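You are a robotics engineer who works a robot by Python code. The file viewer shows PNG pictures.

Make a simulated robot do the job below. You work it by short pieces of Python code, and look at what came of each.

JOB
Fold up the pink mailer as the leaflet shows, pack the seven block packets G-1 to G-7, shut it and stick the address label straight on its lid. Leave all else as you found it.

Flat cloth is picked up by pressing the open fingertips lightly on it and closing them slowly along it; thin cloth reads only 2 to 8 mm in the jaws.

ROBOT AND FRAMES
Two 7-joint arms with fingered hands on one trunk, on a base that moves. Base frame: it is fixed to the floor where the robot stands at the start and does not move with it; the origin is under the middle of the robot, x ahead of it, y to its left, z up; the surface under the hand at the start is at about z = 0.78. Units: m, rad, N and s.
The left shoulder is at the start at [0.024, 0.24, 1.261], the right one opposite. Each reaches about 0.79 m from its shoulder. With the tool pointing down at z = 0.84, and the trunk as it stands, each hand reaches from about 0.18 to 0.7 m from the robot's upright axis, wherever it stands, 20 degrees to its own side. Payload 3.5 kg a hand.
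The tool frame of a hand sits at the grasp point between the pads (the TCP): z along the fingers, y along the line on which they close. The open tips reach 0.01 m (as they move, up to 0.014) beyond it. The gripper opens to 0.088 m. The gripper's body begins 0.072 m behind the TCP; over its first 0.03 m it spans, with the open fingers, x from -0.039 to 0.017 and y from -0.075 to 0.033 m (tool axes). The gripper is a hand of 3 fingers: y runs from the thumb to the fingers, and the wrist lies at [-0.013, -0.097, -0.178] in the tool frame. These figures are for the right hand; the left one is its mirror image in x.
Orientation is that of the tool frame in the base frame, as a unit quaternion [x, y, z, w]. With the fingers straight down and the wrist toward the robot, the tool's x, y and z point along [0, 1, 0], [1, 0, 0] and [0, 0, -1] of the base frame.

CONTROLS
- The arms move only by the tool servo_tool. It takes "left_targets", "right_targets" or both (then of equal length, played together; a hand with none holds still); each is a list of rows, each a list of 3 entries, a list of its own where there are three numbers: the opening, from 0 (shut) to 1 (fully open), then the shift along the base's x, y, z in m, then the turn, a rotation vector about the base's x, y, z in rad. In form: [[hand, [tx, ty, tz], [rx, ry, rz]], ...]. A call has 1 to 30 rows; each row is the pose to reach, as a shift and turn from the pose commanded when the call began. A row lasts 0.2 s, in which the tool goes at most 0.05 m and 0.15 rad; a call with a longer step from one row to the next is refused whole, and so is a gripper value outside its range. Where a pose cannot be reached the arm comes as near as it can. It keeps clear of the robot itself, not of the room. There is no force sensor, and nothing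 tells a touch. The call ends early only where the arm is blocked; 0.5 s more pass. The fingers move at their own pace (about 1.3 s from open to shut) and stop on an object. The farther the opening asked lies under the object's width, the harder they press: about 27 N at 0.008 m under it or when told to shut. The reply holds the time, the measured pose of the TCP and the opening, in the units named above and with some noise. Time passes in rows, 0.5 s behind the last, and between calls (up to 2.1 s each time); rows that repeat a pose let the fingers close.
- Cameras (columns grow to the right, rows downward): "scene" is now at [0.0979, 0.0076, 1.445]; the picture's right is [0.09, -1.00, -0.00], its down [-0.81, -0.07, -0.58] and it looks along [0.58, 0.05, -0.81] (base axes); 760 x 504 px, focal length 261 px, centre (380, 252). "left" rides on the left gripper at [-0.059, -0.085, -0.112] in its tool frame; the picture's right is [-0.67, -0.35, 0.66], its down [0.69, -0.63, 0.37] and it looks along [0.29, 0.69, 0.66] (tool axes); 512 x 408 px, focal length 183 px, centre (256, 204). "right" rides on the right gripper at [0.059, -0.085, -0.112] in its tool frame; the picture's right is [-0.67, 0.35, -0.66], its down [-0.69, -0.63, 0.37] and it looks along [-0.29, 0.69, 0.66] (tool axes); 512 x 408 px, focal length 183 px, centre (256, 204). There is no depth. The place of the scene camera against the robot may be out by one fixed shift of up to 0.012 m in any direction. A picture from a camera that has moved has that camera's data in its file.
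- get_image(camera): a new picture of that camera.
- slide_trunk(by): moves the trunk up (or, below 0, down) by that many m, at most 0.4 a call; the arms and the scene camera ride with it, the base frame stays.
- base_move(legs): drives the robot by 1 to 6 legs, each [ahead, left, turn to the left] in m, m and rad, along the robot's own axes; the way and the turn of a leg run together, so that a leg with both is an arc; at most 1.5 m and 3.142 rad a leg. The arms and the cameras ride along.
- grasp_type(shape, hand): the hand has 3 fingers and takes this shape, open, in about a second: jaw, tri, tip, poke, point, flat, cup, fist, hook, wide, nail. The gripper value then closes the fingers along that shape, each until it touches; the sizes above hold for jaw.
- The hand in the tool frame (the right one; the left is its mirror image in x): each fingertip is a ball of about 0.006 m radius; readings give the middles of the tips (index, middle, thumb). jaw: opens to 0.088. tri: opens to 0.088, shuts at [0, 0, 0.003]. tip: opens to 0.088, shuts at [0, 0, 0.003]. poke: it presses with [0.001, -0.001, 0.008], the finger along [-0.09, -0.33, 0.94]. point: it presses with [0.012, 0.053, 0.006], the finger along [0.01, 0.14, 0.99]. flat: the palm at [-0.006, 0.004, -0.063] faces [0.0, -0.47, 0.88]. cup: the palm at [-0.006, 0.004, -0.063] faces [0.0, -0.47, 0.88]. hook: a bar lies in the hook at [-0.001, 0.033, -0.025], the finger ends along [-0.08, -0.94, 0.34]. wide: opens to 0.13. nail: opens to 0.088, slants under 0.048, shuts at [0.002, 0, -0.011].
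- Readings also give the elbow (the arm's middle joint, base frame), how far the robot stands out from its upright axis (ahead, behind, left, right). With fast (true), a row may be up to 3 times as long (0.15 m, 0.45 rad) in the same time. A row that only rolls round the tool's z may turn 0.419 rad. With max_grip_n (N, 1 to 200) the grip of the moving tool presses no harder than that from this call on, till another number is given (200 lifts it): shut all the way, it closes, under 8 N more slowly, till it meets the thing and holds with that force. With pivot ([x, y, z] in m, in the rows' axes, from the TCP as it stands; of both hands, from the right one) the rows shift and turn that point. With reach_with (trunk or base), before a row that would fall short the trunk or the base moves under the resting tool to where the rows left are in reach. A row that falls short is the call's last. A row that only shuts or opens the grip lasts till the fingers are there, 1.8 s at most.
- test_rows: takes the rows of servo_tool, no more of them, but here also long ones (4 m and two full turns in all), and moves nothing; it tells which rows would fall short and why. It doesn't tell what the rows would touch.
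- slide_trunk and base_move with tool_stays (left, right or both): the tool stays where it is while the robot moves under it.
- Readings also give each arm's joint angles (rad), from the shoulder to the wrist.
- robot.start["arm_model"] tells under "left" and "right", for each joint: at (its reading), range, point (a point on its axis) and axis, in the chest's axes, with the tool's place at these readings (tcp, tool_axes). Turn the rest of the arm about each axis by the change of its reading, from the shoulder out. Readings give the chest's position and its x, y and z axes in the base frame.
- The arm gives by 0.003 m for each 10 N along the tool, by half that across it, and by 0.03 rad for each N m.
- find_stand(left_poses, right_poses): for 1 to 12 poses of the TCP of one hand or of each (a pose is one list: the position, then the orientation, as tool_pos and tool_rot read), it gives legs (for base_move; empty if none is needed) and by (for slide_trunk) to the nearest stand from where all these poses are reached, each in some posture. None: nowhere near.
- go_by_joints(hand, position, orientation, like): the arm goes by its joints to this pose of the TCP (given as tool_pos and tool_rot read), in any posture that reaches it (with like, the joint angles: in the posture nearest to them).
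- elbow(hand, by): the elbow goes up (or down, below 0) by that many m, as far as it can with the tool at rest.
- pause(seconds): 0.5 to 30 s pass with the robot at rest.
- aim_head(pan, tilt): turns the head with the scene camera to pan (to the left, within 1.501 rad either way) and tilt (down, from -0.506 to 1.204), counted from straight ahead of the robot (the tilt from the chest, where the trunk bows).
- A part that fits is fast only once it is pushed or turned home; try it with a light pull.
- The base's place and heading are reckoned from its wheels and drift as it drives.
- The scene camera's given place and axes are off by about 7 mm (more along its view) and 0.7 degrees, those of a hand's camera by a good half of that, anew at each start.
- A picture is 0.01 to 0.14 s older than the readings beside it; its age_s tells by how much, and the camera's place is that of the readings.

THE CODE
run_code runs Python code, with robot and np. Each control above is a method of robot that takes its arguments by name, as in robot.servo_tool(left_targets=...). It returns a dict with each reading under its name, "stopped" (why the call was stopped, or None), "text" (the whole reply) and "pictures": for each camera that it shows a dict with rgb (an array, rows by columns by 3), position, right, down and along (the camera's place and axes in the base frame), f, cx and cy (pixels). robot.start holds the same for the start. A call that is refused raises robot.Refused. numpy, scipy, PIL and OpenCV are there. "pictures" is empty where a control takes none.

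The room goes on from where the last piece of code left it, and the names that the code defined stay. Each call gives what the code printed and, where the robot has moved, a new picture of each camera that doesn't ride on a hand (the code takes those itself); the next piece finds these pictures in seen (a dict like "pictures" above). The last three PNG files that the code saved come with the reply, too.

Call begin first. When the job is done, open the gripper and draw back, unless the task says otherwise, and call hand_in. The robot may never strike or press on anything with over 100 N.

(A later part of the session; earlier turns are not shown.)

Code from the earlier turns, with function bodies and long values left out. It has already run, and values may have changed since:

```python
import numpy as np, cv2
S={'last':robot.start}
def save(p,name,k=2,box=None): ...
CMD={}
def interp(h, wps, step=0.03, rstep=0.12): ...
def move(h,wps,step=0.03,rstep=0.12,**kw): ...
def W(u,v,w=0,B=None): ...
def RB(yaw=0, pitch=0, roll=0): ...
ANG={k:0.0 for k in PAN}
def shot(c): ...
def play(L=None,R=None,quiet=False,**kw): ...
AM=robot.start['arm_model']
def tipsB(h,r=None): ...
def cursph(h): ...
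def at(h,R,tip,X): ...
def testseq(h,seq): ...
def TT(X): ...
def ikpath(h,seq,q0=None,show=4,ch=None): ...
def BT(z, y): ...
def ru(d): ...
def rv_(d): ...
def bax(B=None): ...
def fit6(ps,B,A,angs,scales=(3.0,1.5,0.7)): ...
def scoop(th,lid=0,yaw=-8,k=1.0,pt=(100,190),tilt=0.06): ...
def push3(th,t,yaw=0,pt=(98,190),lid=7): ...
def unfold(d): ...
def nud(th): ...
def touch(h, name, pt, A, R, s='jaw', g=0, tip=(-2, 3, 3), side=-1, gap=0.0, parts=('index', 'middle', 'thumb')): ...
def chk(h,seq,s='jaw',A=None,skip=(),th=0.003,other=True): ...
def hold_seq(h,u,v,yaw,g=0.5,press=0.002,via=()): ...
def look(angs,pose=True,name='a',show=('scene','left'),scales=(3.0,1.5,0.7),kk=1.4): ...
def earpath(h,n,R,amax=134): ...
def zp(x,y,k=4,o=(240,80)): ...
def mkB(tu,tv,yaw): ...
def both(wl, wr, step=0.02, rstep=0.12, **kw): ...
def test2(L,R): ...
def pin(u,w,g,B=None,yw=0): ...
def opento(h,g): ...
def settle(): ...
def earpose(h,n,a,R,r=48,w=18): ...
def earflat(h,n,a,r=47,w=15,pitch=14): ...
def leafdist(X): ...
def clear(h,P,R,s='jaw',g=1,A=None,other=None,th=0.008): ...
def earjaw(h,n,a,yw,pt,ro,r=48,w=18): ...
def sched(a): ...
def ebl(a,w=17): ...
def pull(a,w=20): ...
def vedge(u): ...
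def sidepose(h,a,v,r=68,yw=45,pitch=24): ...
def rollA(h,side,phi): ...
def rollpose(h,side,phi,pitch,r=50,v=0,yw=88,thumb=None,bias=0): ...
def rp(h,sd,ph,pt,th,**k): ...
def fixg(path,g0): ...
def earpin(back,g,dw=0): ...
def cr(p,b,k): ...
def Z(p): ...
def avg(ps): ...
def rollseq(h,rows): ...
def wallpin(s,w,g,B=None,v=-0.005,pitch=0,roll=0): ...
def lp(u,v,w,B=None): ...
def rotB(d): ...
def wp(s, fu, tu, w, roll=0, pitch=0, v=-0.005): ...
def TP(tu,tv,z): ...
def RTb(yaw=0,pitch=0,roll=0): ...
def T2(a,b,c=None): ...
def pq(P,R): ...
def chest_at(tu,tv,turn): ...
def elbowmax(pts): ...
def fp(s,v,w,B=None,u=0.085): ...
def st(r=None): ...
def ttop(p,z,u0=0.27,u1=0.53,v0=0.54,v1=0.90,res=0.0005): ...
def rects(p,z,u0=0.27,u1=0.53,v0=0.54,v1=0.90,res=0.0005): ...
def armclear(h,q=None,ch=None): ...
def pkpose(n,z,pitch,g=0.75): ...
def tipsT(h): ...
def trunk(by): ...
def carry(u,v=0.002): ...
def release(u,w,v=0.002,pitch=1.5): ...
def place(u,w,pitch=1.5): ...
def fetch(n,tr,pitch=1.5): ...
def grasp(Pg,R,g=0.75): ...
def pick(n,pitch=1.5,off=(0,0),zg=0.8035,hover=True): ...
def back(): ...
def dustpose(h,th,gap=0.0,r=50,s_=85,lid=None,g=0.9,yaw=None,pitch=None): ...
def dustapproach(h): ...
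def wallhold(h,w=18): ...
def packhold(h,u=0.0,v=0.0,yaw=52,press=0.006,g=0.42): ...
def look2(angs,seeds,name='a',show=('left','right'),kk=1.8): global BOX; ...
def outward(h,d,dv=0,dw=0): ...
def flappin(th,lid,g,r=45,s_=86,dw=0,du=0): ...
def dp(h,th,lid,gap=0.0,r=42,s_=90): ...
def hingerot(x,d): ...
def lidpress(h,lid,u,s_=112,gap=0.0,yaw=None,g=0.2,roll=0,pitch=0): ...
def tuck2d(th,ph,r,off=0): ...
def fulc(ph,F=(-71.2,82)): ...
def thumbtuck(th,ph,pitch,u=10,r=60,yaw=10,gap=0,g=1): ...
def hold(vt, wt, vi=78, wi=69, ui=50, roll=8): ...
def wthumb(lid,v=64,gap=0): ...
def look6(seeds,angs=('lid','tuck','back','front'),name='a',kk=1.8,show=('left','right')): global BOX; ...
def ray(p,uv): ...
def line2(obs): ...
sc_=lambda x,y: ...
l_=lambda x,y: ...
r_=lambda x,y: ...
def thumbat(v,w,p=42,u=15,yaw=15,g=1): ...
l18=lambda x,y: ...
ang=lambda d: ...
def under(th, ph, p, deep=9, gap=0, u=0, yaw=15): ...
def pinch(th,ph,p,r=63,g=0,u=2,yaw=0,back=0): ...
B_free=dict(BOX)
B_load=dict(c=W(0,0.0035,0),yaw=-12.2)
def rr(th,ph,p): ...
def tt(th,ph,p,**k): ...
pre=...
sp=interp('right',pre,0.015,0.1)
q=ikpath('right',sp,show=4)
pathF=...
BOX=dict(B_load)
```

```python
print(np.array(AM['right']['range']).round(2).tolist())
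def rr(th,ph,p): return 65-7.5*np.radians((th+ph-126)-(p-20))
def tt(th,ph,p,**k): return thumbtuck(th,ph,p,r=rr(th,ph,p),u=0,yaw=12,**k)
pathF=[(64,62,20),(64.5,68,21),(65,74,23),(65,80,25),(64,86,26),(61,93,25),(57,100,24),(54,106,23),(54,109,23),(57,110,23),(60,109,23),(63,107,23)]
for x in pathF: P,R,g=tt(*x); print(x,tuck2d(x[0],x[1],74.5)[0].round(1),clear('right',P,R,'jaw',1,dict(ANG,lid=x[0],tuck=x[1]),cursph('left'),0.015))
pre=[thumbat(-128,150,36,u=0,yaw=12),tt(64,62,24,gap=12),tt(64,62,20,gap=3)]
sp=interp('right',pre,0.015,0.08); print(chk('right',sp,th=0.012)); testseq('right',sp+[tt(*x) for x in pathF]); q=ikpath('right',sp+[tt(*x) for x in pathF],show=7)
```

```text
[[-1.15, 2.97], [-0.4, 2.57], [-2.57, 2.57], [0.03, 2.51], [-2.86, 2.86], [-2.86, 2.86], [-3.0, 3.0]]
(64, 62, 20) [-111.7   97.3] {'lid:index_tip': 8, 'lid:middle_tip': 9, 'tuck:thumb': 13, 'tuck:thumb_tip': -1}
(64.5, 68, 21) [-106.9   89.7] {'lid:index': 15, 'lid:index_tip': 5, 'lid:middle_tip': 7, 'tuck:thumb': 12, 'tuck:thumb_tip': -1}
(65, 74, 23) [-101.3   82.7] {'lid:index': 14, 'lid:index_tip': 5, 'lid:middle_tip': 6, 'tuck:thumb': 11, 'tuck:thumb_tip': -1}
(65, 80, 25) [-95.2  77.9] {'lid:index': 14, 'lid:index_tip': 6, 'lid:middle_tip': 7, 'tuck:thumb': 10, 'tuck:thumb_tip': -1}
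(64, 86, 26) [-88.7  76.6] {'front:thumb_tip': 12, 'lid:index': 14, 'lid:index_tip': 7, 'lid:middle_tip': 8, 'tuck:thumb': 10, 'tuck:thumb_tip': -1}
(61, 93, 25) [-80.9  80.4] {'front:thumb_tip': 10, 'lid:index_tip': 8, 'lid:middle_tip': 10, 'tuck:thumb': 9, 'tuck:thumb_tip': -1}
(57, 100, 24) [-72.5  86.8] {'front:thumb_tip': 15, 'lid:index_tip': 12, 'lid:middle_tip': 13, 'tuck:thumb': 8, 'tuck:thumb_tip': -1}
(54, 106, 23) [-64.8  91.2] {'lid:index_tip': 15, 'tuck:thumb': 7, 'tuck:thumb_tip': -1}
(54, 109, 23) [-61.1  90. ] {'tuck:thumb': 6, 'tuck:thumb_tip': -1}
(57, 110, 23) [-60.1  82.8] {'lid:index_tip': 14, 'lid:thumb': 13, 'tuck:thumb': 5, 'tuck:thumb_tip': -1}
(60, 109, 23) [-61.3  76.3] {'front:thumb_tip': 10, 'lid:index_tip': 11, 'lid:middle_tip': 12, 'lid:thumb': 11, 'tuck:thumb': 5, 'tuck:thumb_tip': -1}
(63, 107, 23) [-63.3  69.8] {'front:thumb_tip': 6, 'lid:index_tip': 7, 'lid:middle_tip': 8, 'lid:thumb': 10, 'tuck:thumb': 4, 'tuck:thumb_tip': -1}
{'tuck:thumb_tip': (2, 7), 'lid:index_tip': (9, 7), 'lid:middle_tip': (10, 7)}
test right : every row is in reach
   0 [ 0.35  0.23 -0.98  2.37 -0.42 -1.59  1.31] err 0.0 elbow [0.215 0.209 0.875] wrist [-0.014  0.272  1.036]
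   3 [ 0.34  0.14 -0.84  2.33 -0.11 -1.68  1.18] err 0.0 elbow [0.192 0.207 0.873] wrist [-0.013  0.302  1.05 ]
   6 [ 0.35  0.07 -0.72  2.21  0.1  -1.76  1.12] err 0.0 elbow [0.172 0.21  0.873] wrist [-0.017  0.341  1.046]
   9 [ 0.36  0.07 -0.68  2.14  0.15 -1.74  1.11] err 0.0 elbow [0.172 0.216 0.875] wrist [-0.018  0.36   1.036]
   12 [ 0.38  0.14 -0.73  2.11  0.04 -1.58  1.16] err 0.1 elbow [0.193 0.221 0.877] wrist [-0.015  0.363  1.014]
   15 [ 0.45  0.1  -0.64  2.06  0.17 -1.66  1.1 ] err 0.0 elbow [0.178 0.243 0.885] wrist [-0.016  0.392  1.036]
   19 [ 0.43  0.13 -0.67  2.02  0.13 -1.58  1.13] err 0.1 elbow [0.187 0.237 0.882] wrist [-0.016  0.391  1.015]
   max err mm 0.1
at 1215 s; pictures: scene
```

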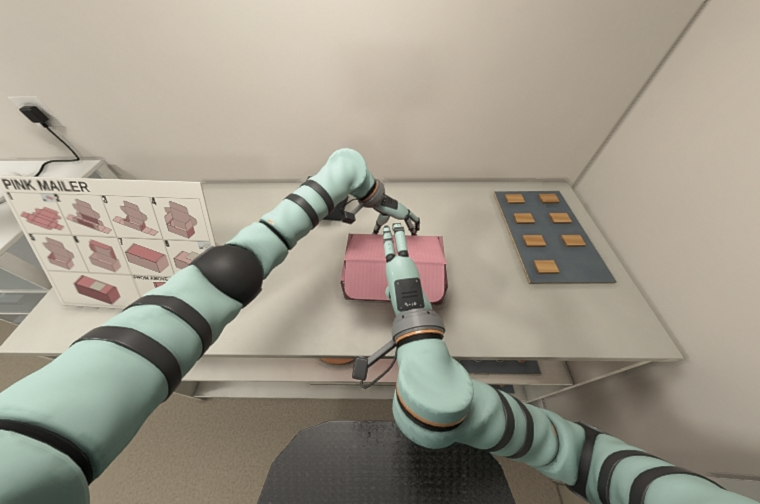

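```python
play(R=sp,quiet=True)
move('right',[tt(*x) for x in pathF[:4]],0.003,0.05)
print(tipsB('left'),tipsB('right'),tuck2d(65,80,rr(65,80,25),7.5)[0])
ANG.update(lid=65,tuck=80)
look2(['lid','tuck'],[dict(lid=l,tuck=t) for l,t in ((65,80),(68,76),(71,71),(74,67))],name='a')
```

```text
t=1219.3 stop=None
  l pos=[ 0.6454 -0.0716  0.8559] err(mm)=[-1.7 -0.4 -1. ] rerr=[-0.003  0.002  0.004] w=0.0815
  r pos=[ 0.5206 -0.0362  0.8976] err(mm)=[ 0.7 -0.8  0.7] rerr=[ 0.004  0.    -0.003] w=0.0826
[[ 48.7  77.2  71.5]
 [ 49.1  90.4  70.8]
 [-50.4  77.8  70.5]] [[-23.2  -5.7 133.4]
 [ -8.7  -2.3 132.8]
 [  0.5 -95.1  92. ]] [-94.8453  91.5271]
fit [ 0.5691 -0.0551  0.7833] -12.35 {'lid': 66.5, 'tuck': 73.9} score 0.517
at 1220 s; pictures: scene, a.png
```

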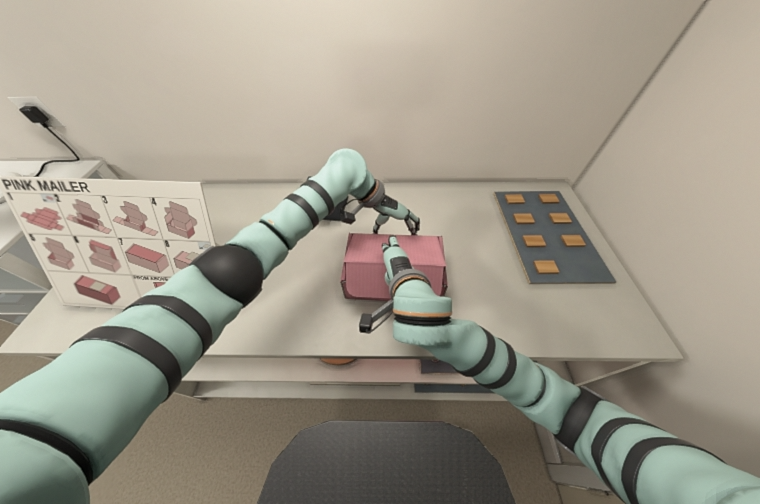

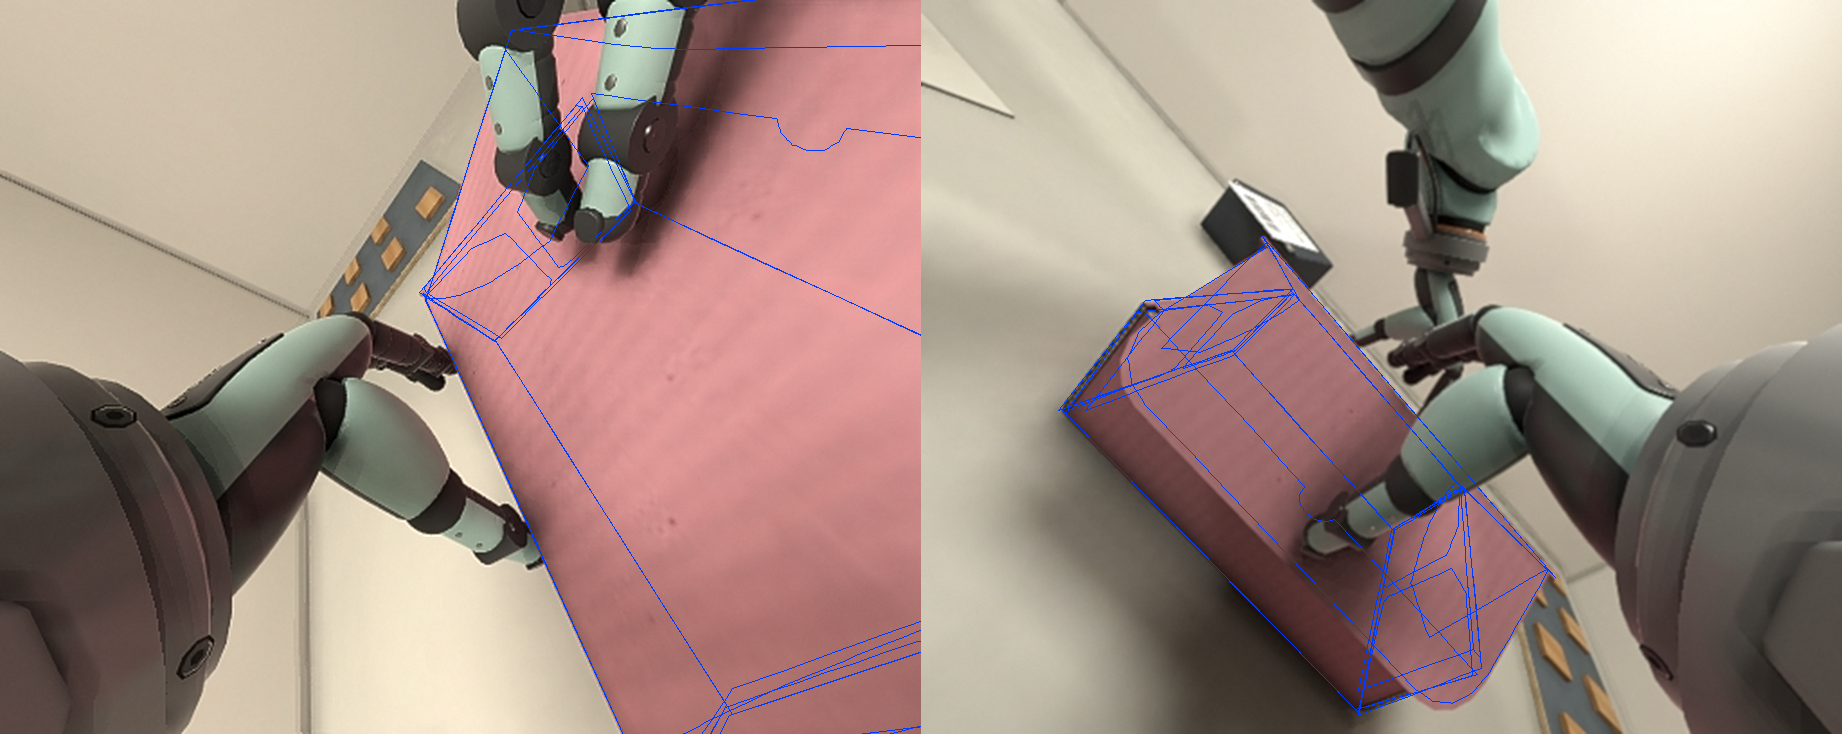

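```python
print(tipsB('right'))
move('right',[tt(*x) for x in [(65,82,25),(64,86,26),(62.5,90,25.5),(60.5,94,25),(58.5,98,24.5)]],0.003,0.05)
print(tipsB('left'),tipsB('right'),tuck2d(58.5,98,rr(58.5,98,24.5),7.5)[0])
look2(['lid','tuck'],[dict(lid=l,tuck=t) for l,t in ((59,97),(61,93),(64,89),(68,85))],name='a')
```

```text
[[-22.8  -7.1 133.4]
 [ -8.3  -3.6 132.8]
 [  1.2 -96.4  92. ]]
t=1224.7 stop=None
  l pos=[ 0.6471 -0.0712  0.8572] err(mm)=[0.  0.  0.3] rerr=[0.001 0.002 0.004] w=0.0757
  r pos=[ 0.5392 -0.04    0.9037] err(mm)=[-0.  -1.  -0.2] rerr=[ 0.002  0.003 -0.004] w=0.0801
[[ 47.7  77.6  72.5]
 [ 48.6  90.8  71.9]
 [-46.9  76.3  72.4]] [[-23.   12.2 138.9]
 [ -8.5  15.5 138.4]
 [  0.3 -77.   99.3]] [-76.6754  98.9356]
fit [ 0.5696 -0.0567  0.7833] -11.89 {'lid': 62.6, 'tuck': 88.2} score 0.513
at 1225 s; pictures: scene, a.png
```

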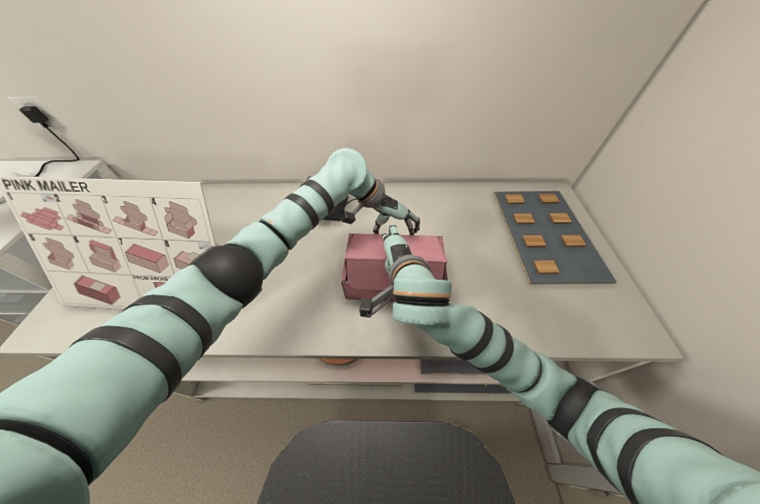

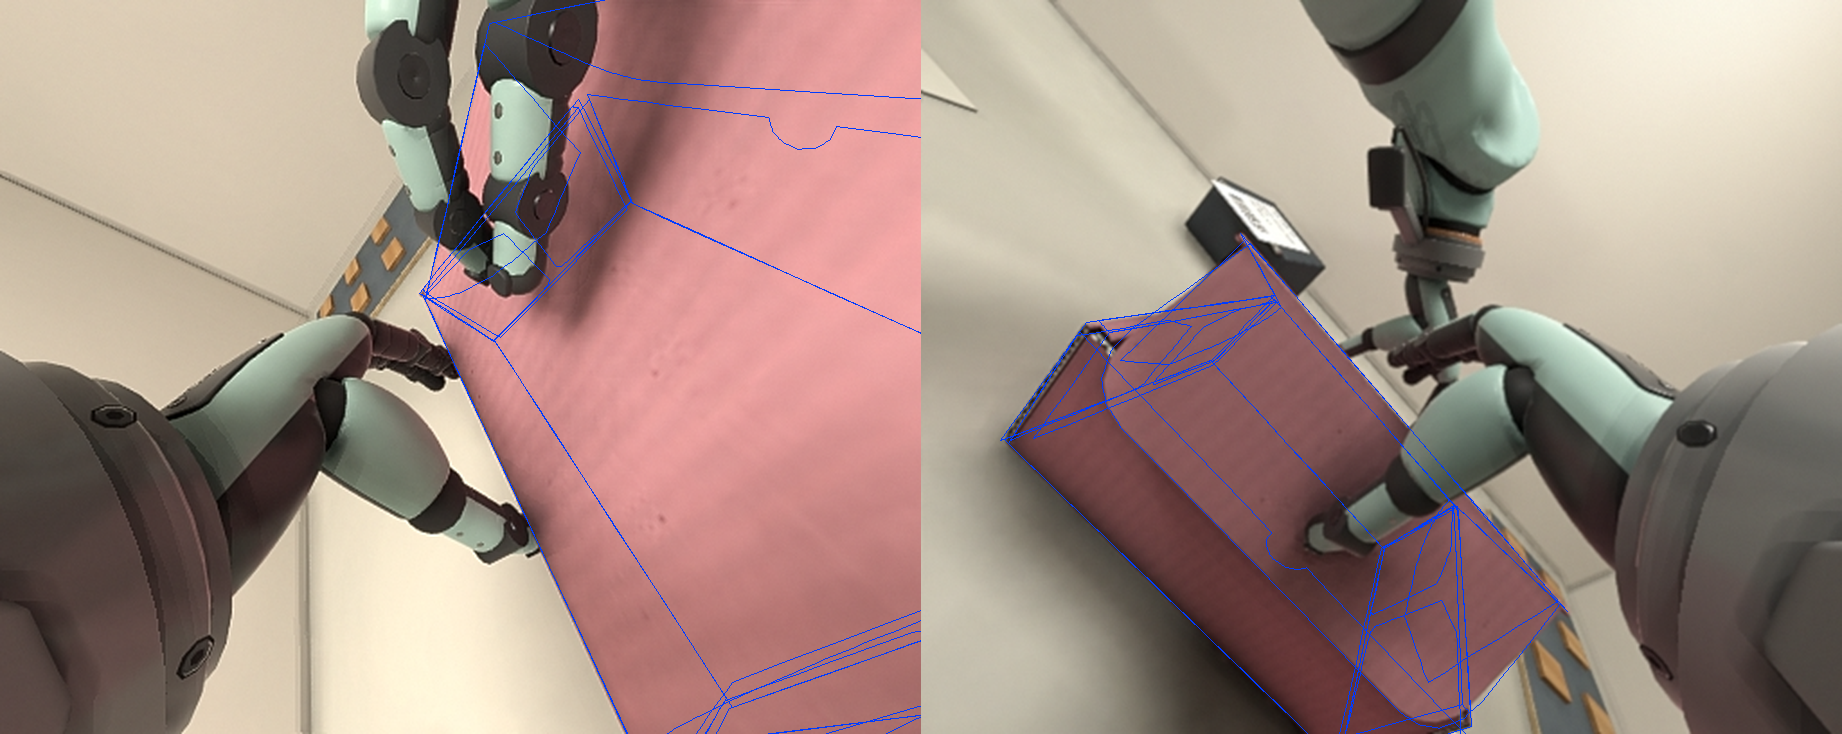

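```python
def tstate():
    T=tipsB('right')[2]; _,C,t,n=tuck2d(ANG['lid'],ANG['tuck'],0); d=T[1:]-C; return d@t,d@n,T
def tstep(th,ph,p=24,n=4):
    r,off,T=tstate(); th0,ph0=ANG['lid'],ANG['tuck']; P0=tuck2d(th0,ph0,r,off)[0]; Pc,Rc,g=CMD['right']; Tc=Pc+Rc.apply([0,-0.05,0.001]); seq=[]; U,V,Z=bax()
    for s in np.linspace(0,1,n+1)[1:]:
        a=th0+s*(th-th0); b=ph0+s*(ph-ph0); d=(tuck2d(a,b,r-7.5*np.radians(a+b-th0-ph0),off)[0]-P0)/1000
        R=RB(12,p); seq.append((at('right',R,(0,-50,1),Tc+d[0]*V+d[1]*Z),R,1))
    play(R=seq,quiet=True)
    look2(['lid','tuck'],[dict(lid=th0+s*(th-th0),tuck=ph0+s2*(ph-ph0)) for s,s2 in ((1,1),(0.5,0.6),(0,0.3),(0.5,1))],name='a')
    print('r,off,thumb',tstate(),'tip',tuck2d(ANG['lid'],ANG['tuck'],74.5)[0].round(1))
print(tstate())
tstep(57,96)
```

```text
(np.float64(52.699085058865094), np.float64(2.529116316589605), array([ -1.7, -77.9,  99.3]))
fit [ 0.5694 -0.0552  0.7833] -12.06 {'lid': 57.1, 'tuck': 97.1} score 0.527
r,off,thumb (np.float64(50.77317440141939), np.float64(2.9464095410375624), array([  0.3, -68.2, 110.8])) tip [-75.9  88.2]
at 1229 s; pictures: scene, a.png
```

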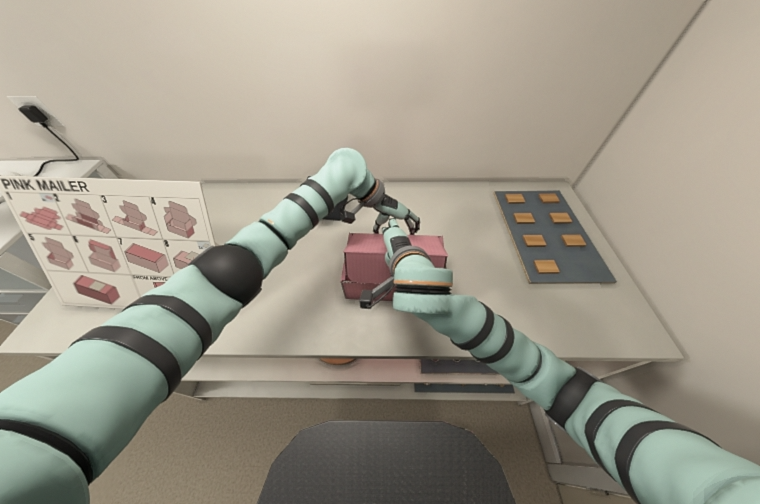

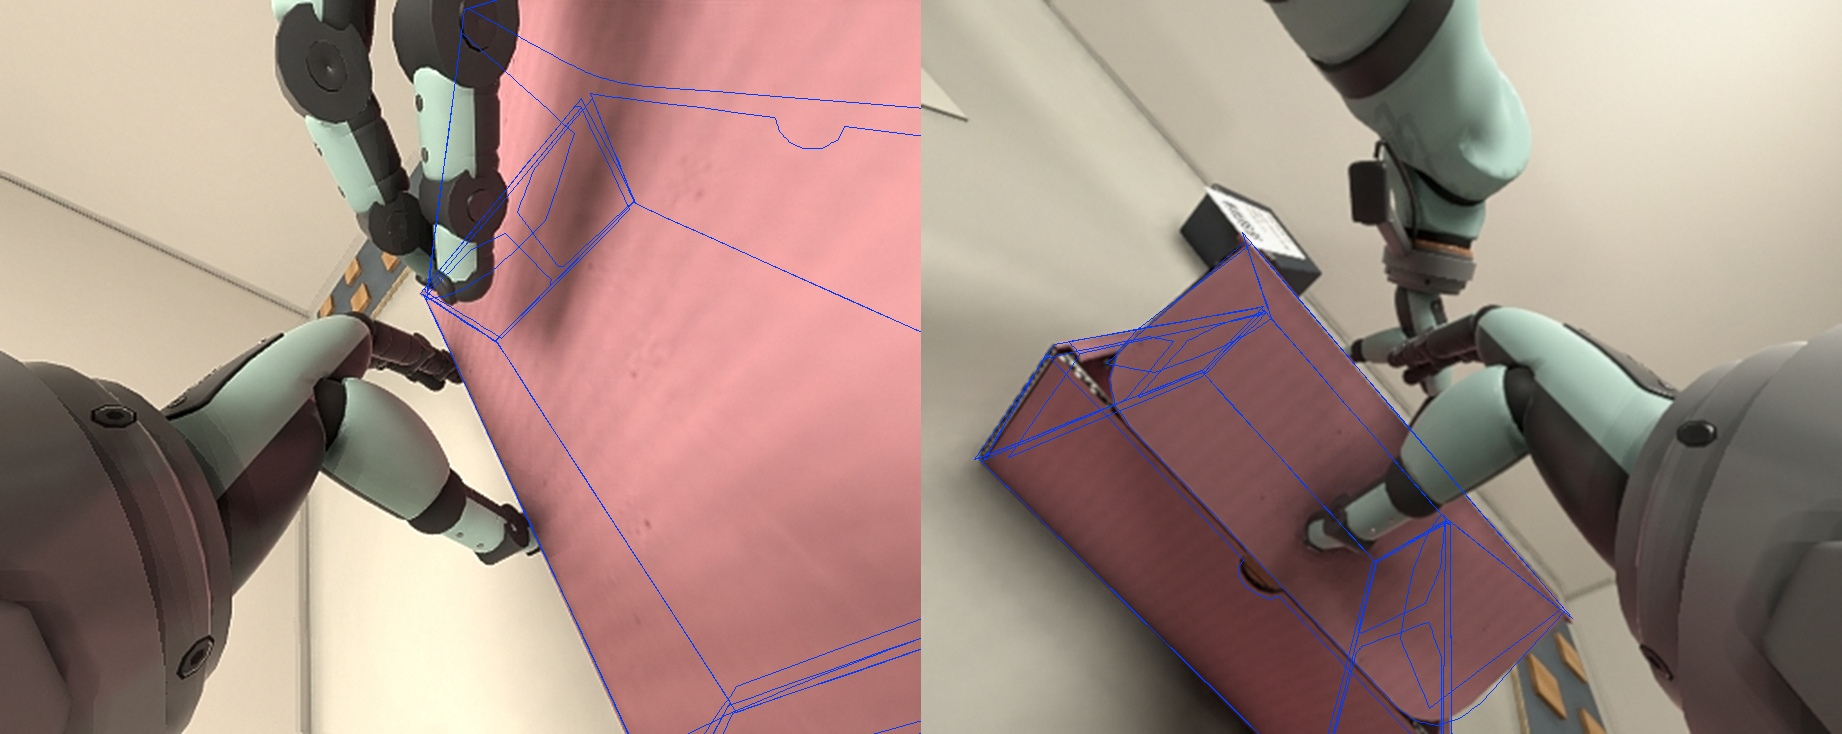

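```python
tstep(55.8,107,p=24,n=4)
save(S['ps']['right'],'b',2.5)
```

```text
fit [ 0.5691 -0.056   0.7833] -12.19 {'lid': 55.6, 'tuck': 97.7} score 0.551
r,off,thumb (np.float64(50.112729339547464), np.float64(-8.410740404178338), array([ -0.3, -56.5, 109.7])) tip [-75.   91.7]
at 1233 s; pictures: scene, a.png, b.png
```

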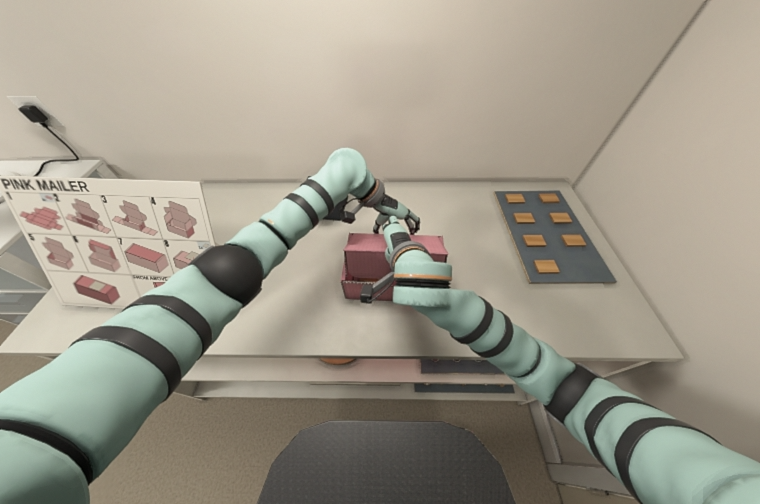

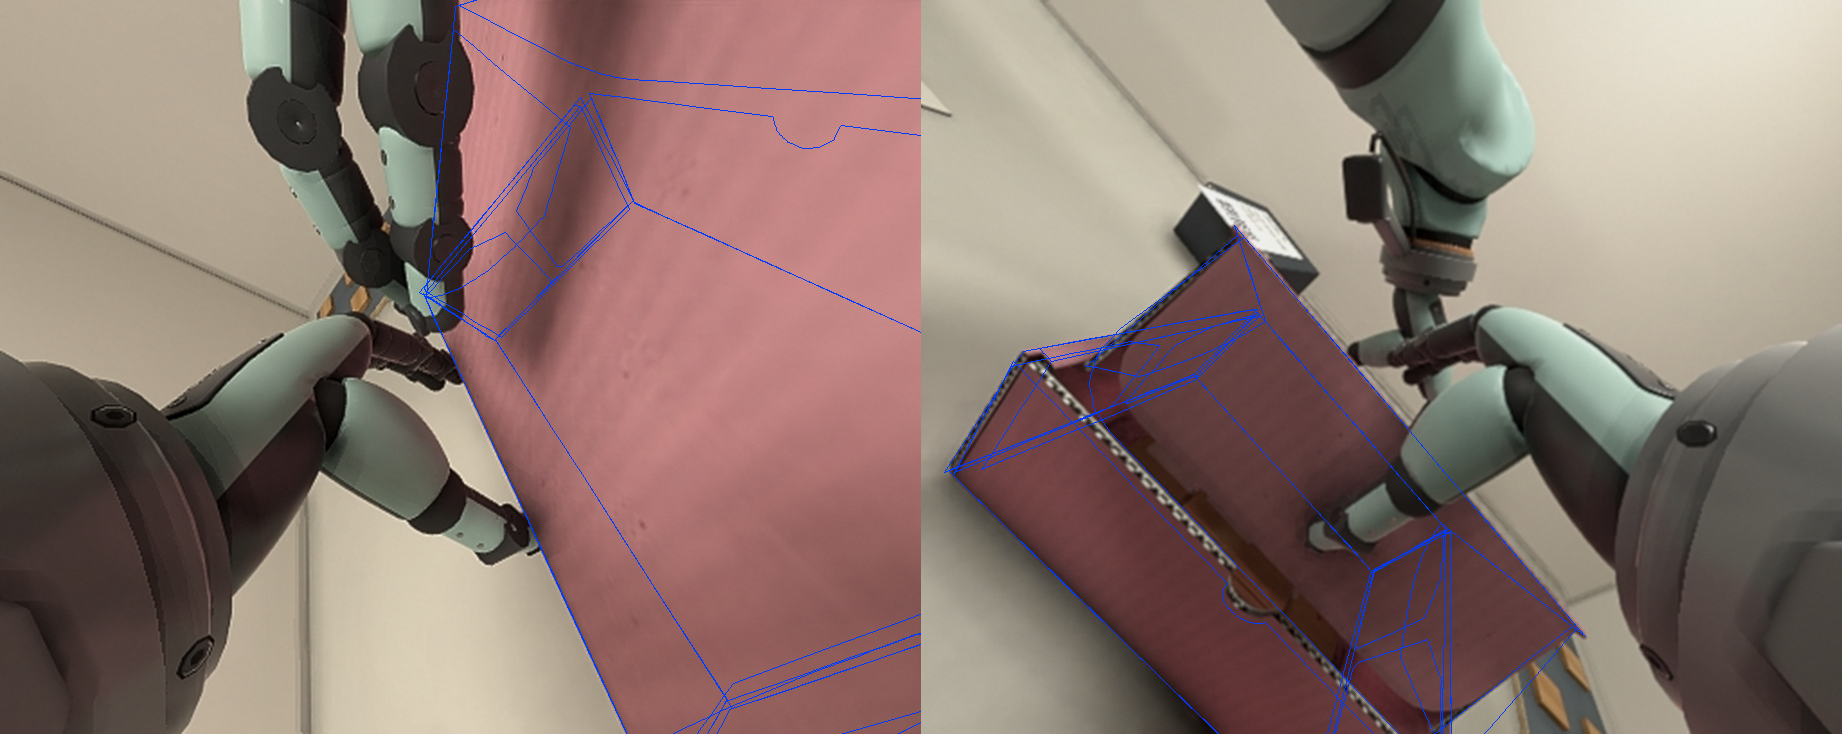

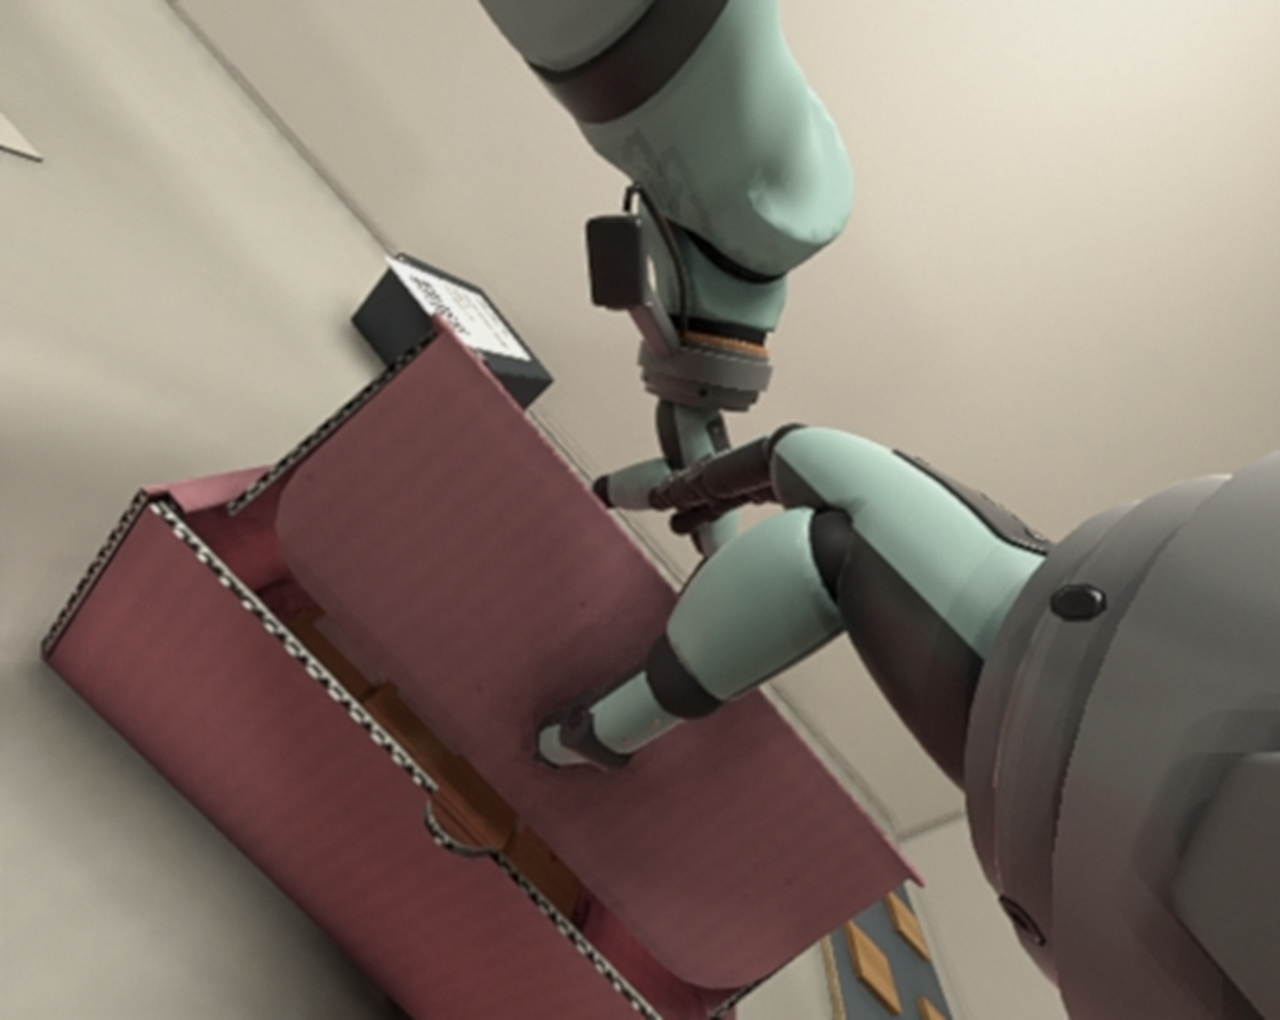

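```python
ANG.update(lid=55.7,tuck=110); r,off,T=tstate(); print(r,off,T)
Pc,Rc,g=CMD['right']; Tc=Pc+Rc.apply([0,-0.05,0.001]); U,V,Z=bax(); P0=tuck2d(55.7,110,r,off)[0]; seq=[]
for a,b in [(57.3,110),(59,109),(60.7,108),(62.4,106),(64,104)]:
    d=(tuck2d(a,b,r,off)[0]-P0)/1000; R=RB(12,25); seq.append((at('right',R,(0,-50,1),Tc+d[0]*V+d[1]*Z),R,1))
play(R=seq,quiet=True); print(tipsB('right'))
p=shot('right'); save(p,'b',2)
P,R,g=CMD['right']
move('right',[(P-0.008*V+0.001*Z,R,1),(P-0.03*V+0.012*Z,R,1),(P-0.05*V+0.04*Z,RB(12,35),1)],0.006,0.08,quiet=True)
look2(['lid','tuck'],[dict(lid=l,tuck=t) for l,t in ((64,101),(62,102),(60,103),(66,100))],name='a'); save(S['ps']['right'],'c',2)
```

```text
50.433854965940014 2.461092674026447 [ -0.3 -56.5 109.7]
[[-23.6  21.  135.6]
 [ -9.1  24.4 135.1]
 [ -0.1 -65.2  95.9]]
fit [ 0.566  -0.0552  0.7833] -11.7 {'lid': 63.2, 'tuck': 101.8} score 0.576
at 1240 s; pictures: scene, b.png, a.png, c.png
```

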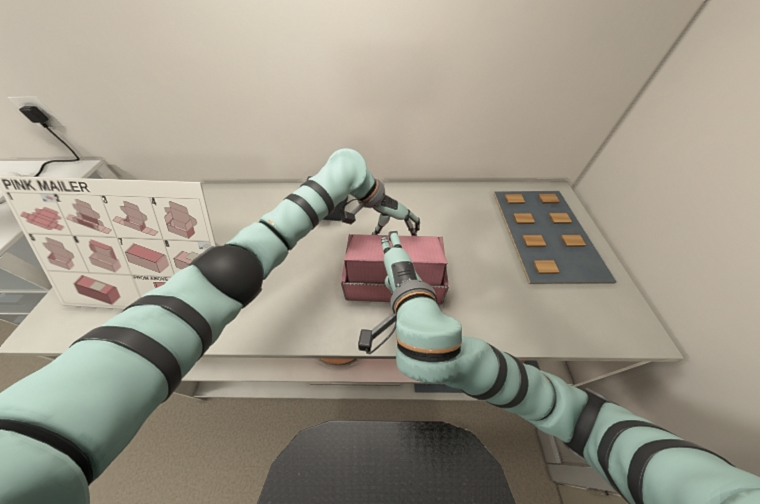

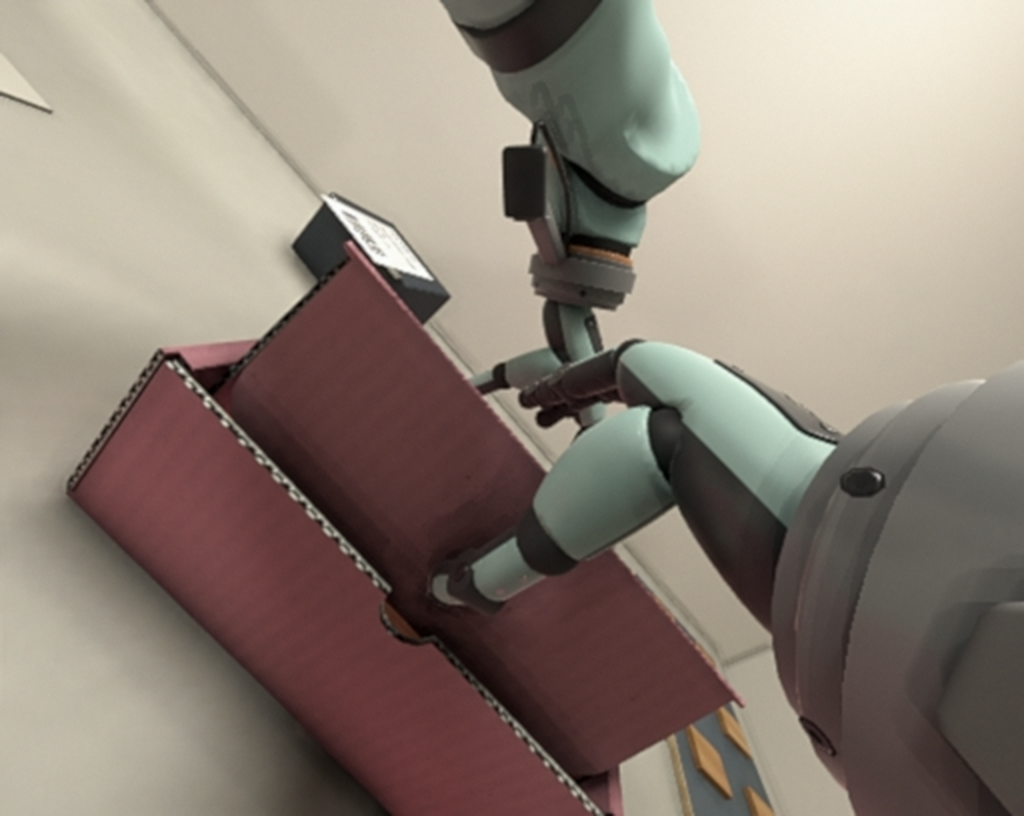

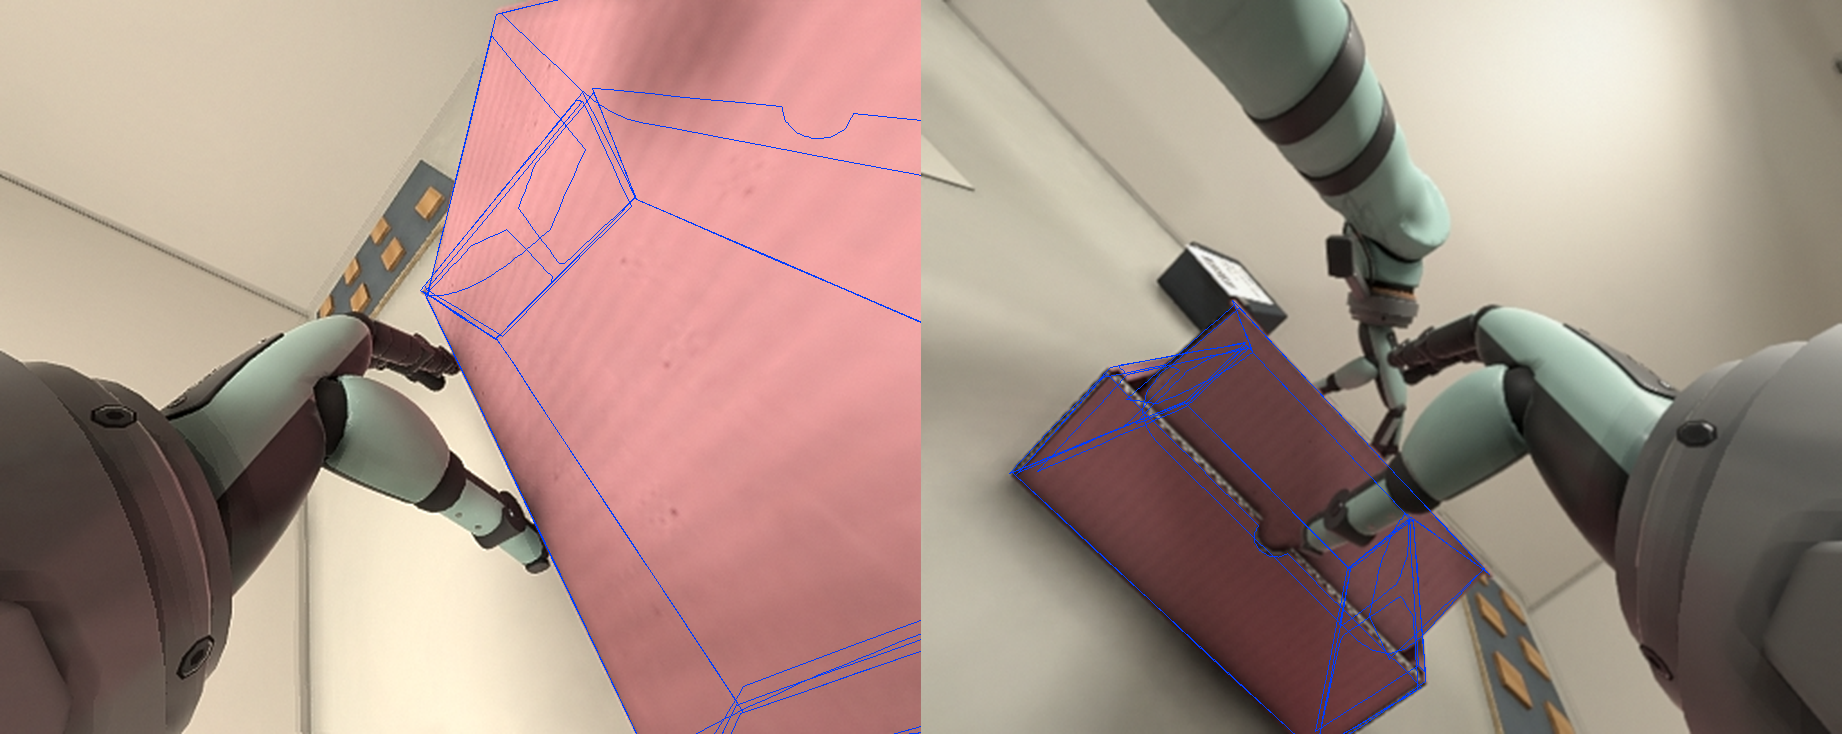

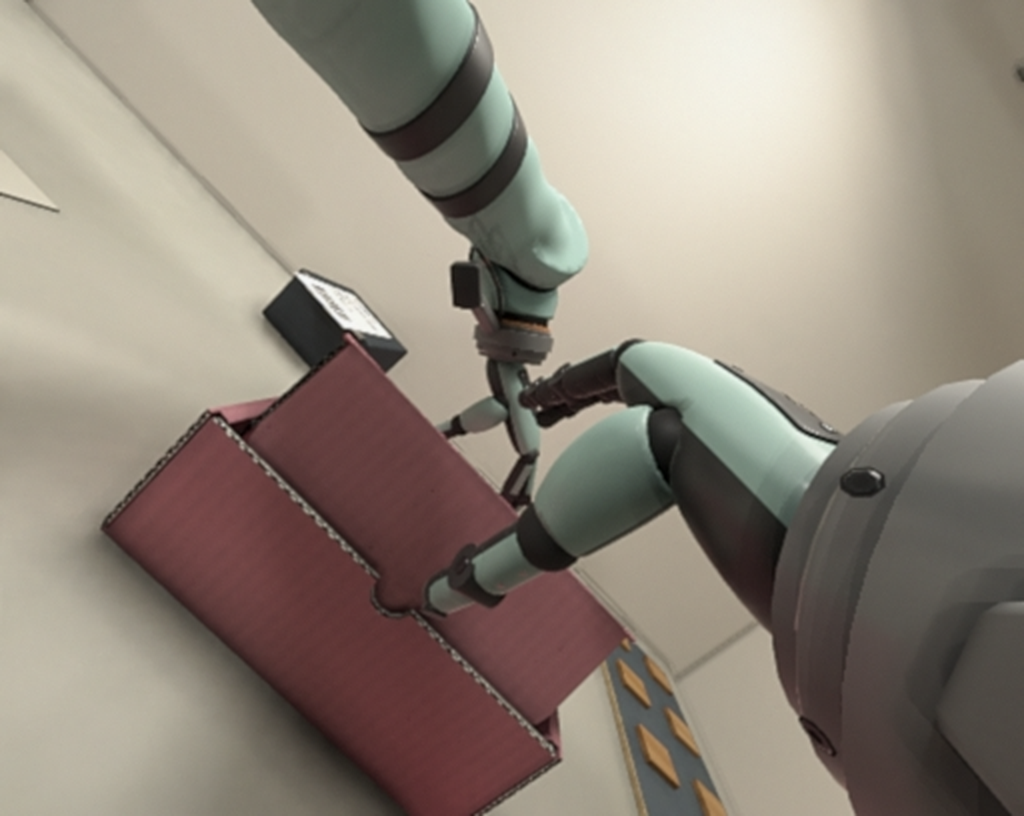

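```python
def fpress(th,s=112,u=0,p=35,gap=0,g=0.8):
    a=np.radians(th); P=np.array([69.7-s*np.sin(a)+(7.5+gap)*np.cos(a),82+s*np.cos(a)+(7.5+gap)*np.sin(a)]); R=RB(0,p)
    return at('right',R,(-2,6.5+43.5*g,3),W(u/1000,P[0]/1000,P[1]/1000)),R,g
sr=interp('right',[fpress(63,gap=22),fpress(63,gap=4)]+[fpress(a) for a in (64,68,72,76,80,85)],0.008,0.08)
print(chk('right',sr[:-12],th=0.01)); P,R,g=fpress(90); print(clear('right',P,R,'jaw',g,dict(ANG,lid=90,tuck=90),cursph('left'),0.02))
if testseq('right',sr):
    play(R=sr); print(tipsB('right'),tipsB('left'))
    look2(['lid'],[dict(lid=l,tuck=92) for l in (82,85)],name='a'); save(S['ps']['right'],'c',2)
```

```text
{}
{'lid:index': 14, 'lid:index_tip': 0, 'lid:middle': 18, 'lid:middle_tip': 0, 'tuck:index': 19, 'tuck:index_tip': 17, 'tuck:middle_tip': 18}
test right : every row is in reach
t=1243.6 stop=None
  l pos=[ 0.6468 -0.0718  0.8573] err(mm)=[-0.3 -0.6  0.4] rerr=[-0.001  0.002  0.004] w=0.0854
  r pos=[ 0.4915 -0.0392  0.8607] err(mm)=[ 0.3 -1.5 -0.6] rerr=[ 0.001  0.    -0.   ] w=0.071
[[  -5.4  -40.    99.7]
 [   8.4  -39.4   98.8]
 [  -0.7 -109.8   51.8]] [[ 48.4  79.3  71.8]
 [ 49.5  93.1  72.1]
 [-50.   80.5  72.4]]
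fit [ 0.5661 -0.0546  0.7833] -11.63 {'lid': 82.6} score 0.536
at 1244 s; pictures: scene, a.png, c.png
```

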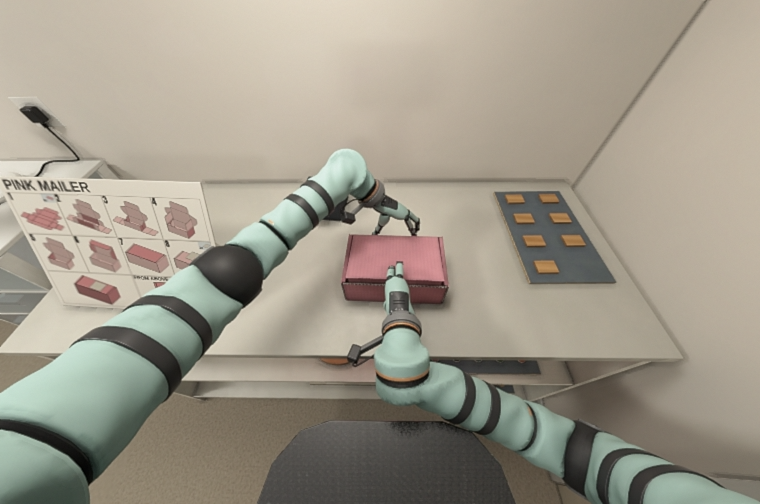

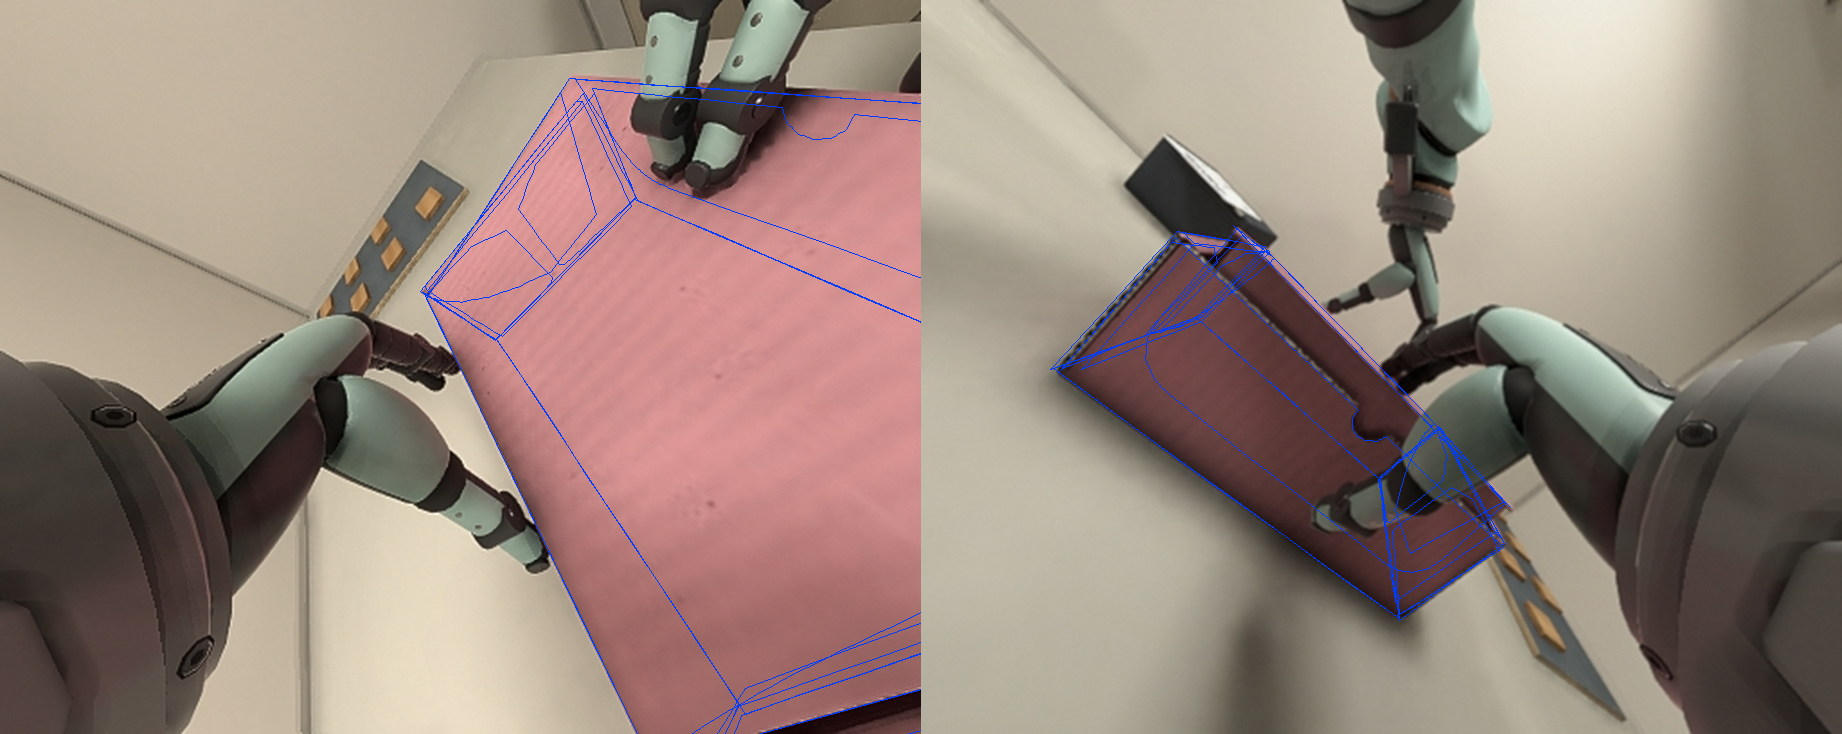

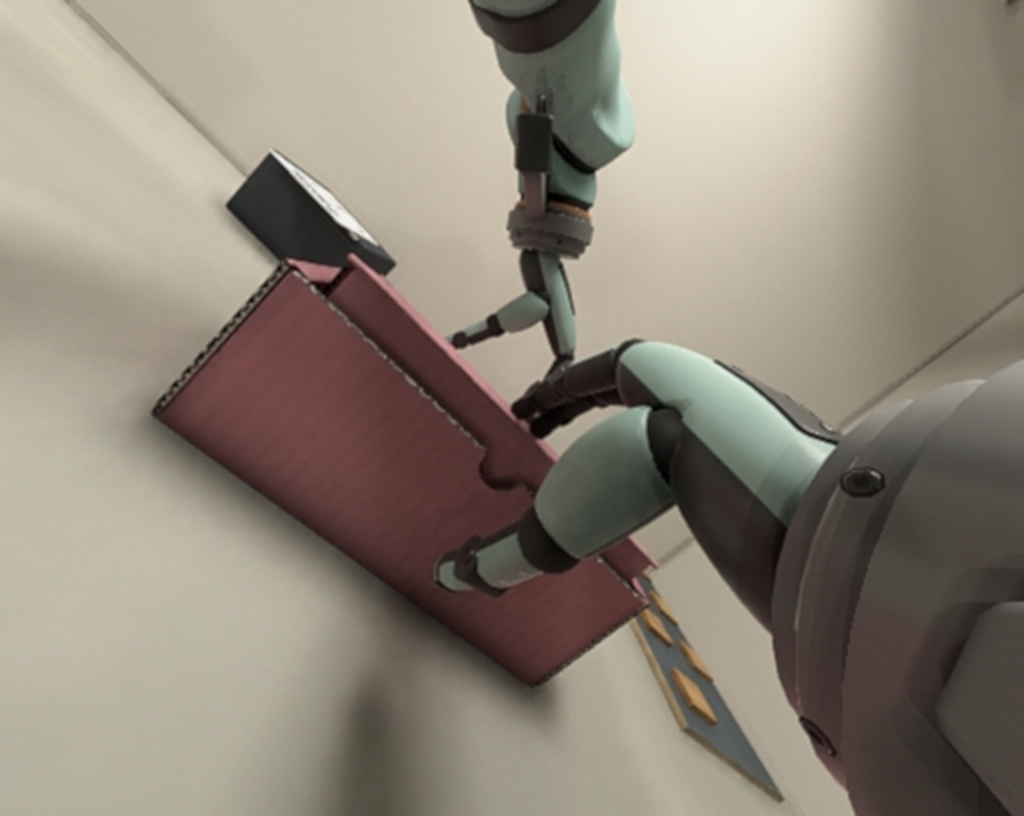

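```python
move('right',[fpress(a) for a in (87,89,91,92.8)],0.003,0.08); print(tipsB('right'),S['last']['right_fingertips'])
look2(['lid'],[dict(lid=l,tuck=90) for l in (88,90.5)],name='a'); save(S['ps']['right'],'c',2)
```

```text
t=1245.8 stop=None
  l pos=[ 0.6467 -0.0718  0.8573] err(mm)=[-0.4 -0.6  0.4] rerr=[-0.001  0.002  0.004] w=0.0854
  r pos=[ 0.4906 -0.0382  0.8457] err(mm)=[ 0.6 -1.3 -0.4] rerr=[ 0.001 -0.    -0.003] w=0.0693
[[  -5.6  -42.3   84.5]
 [   8.2  -42.5   83.3]
 [  -1.1 -110.9   36.7]] [[0.0049, 0.0413, 0.002], [-0.0089, 0.0405, 0.0028], [0.0001, -0.0423, 0.0017]]
fit [ 0.5663 -0.0546  0.7833] -11.62 {'lid': 90.6} score 0.574
at 1246 s; pictures: scene, a.png, c.png
```

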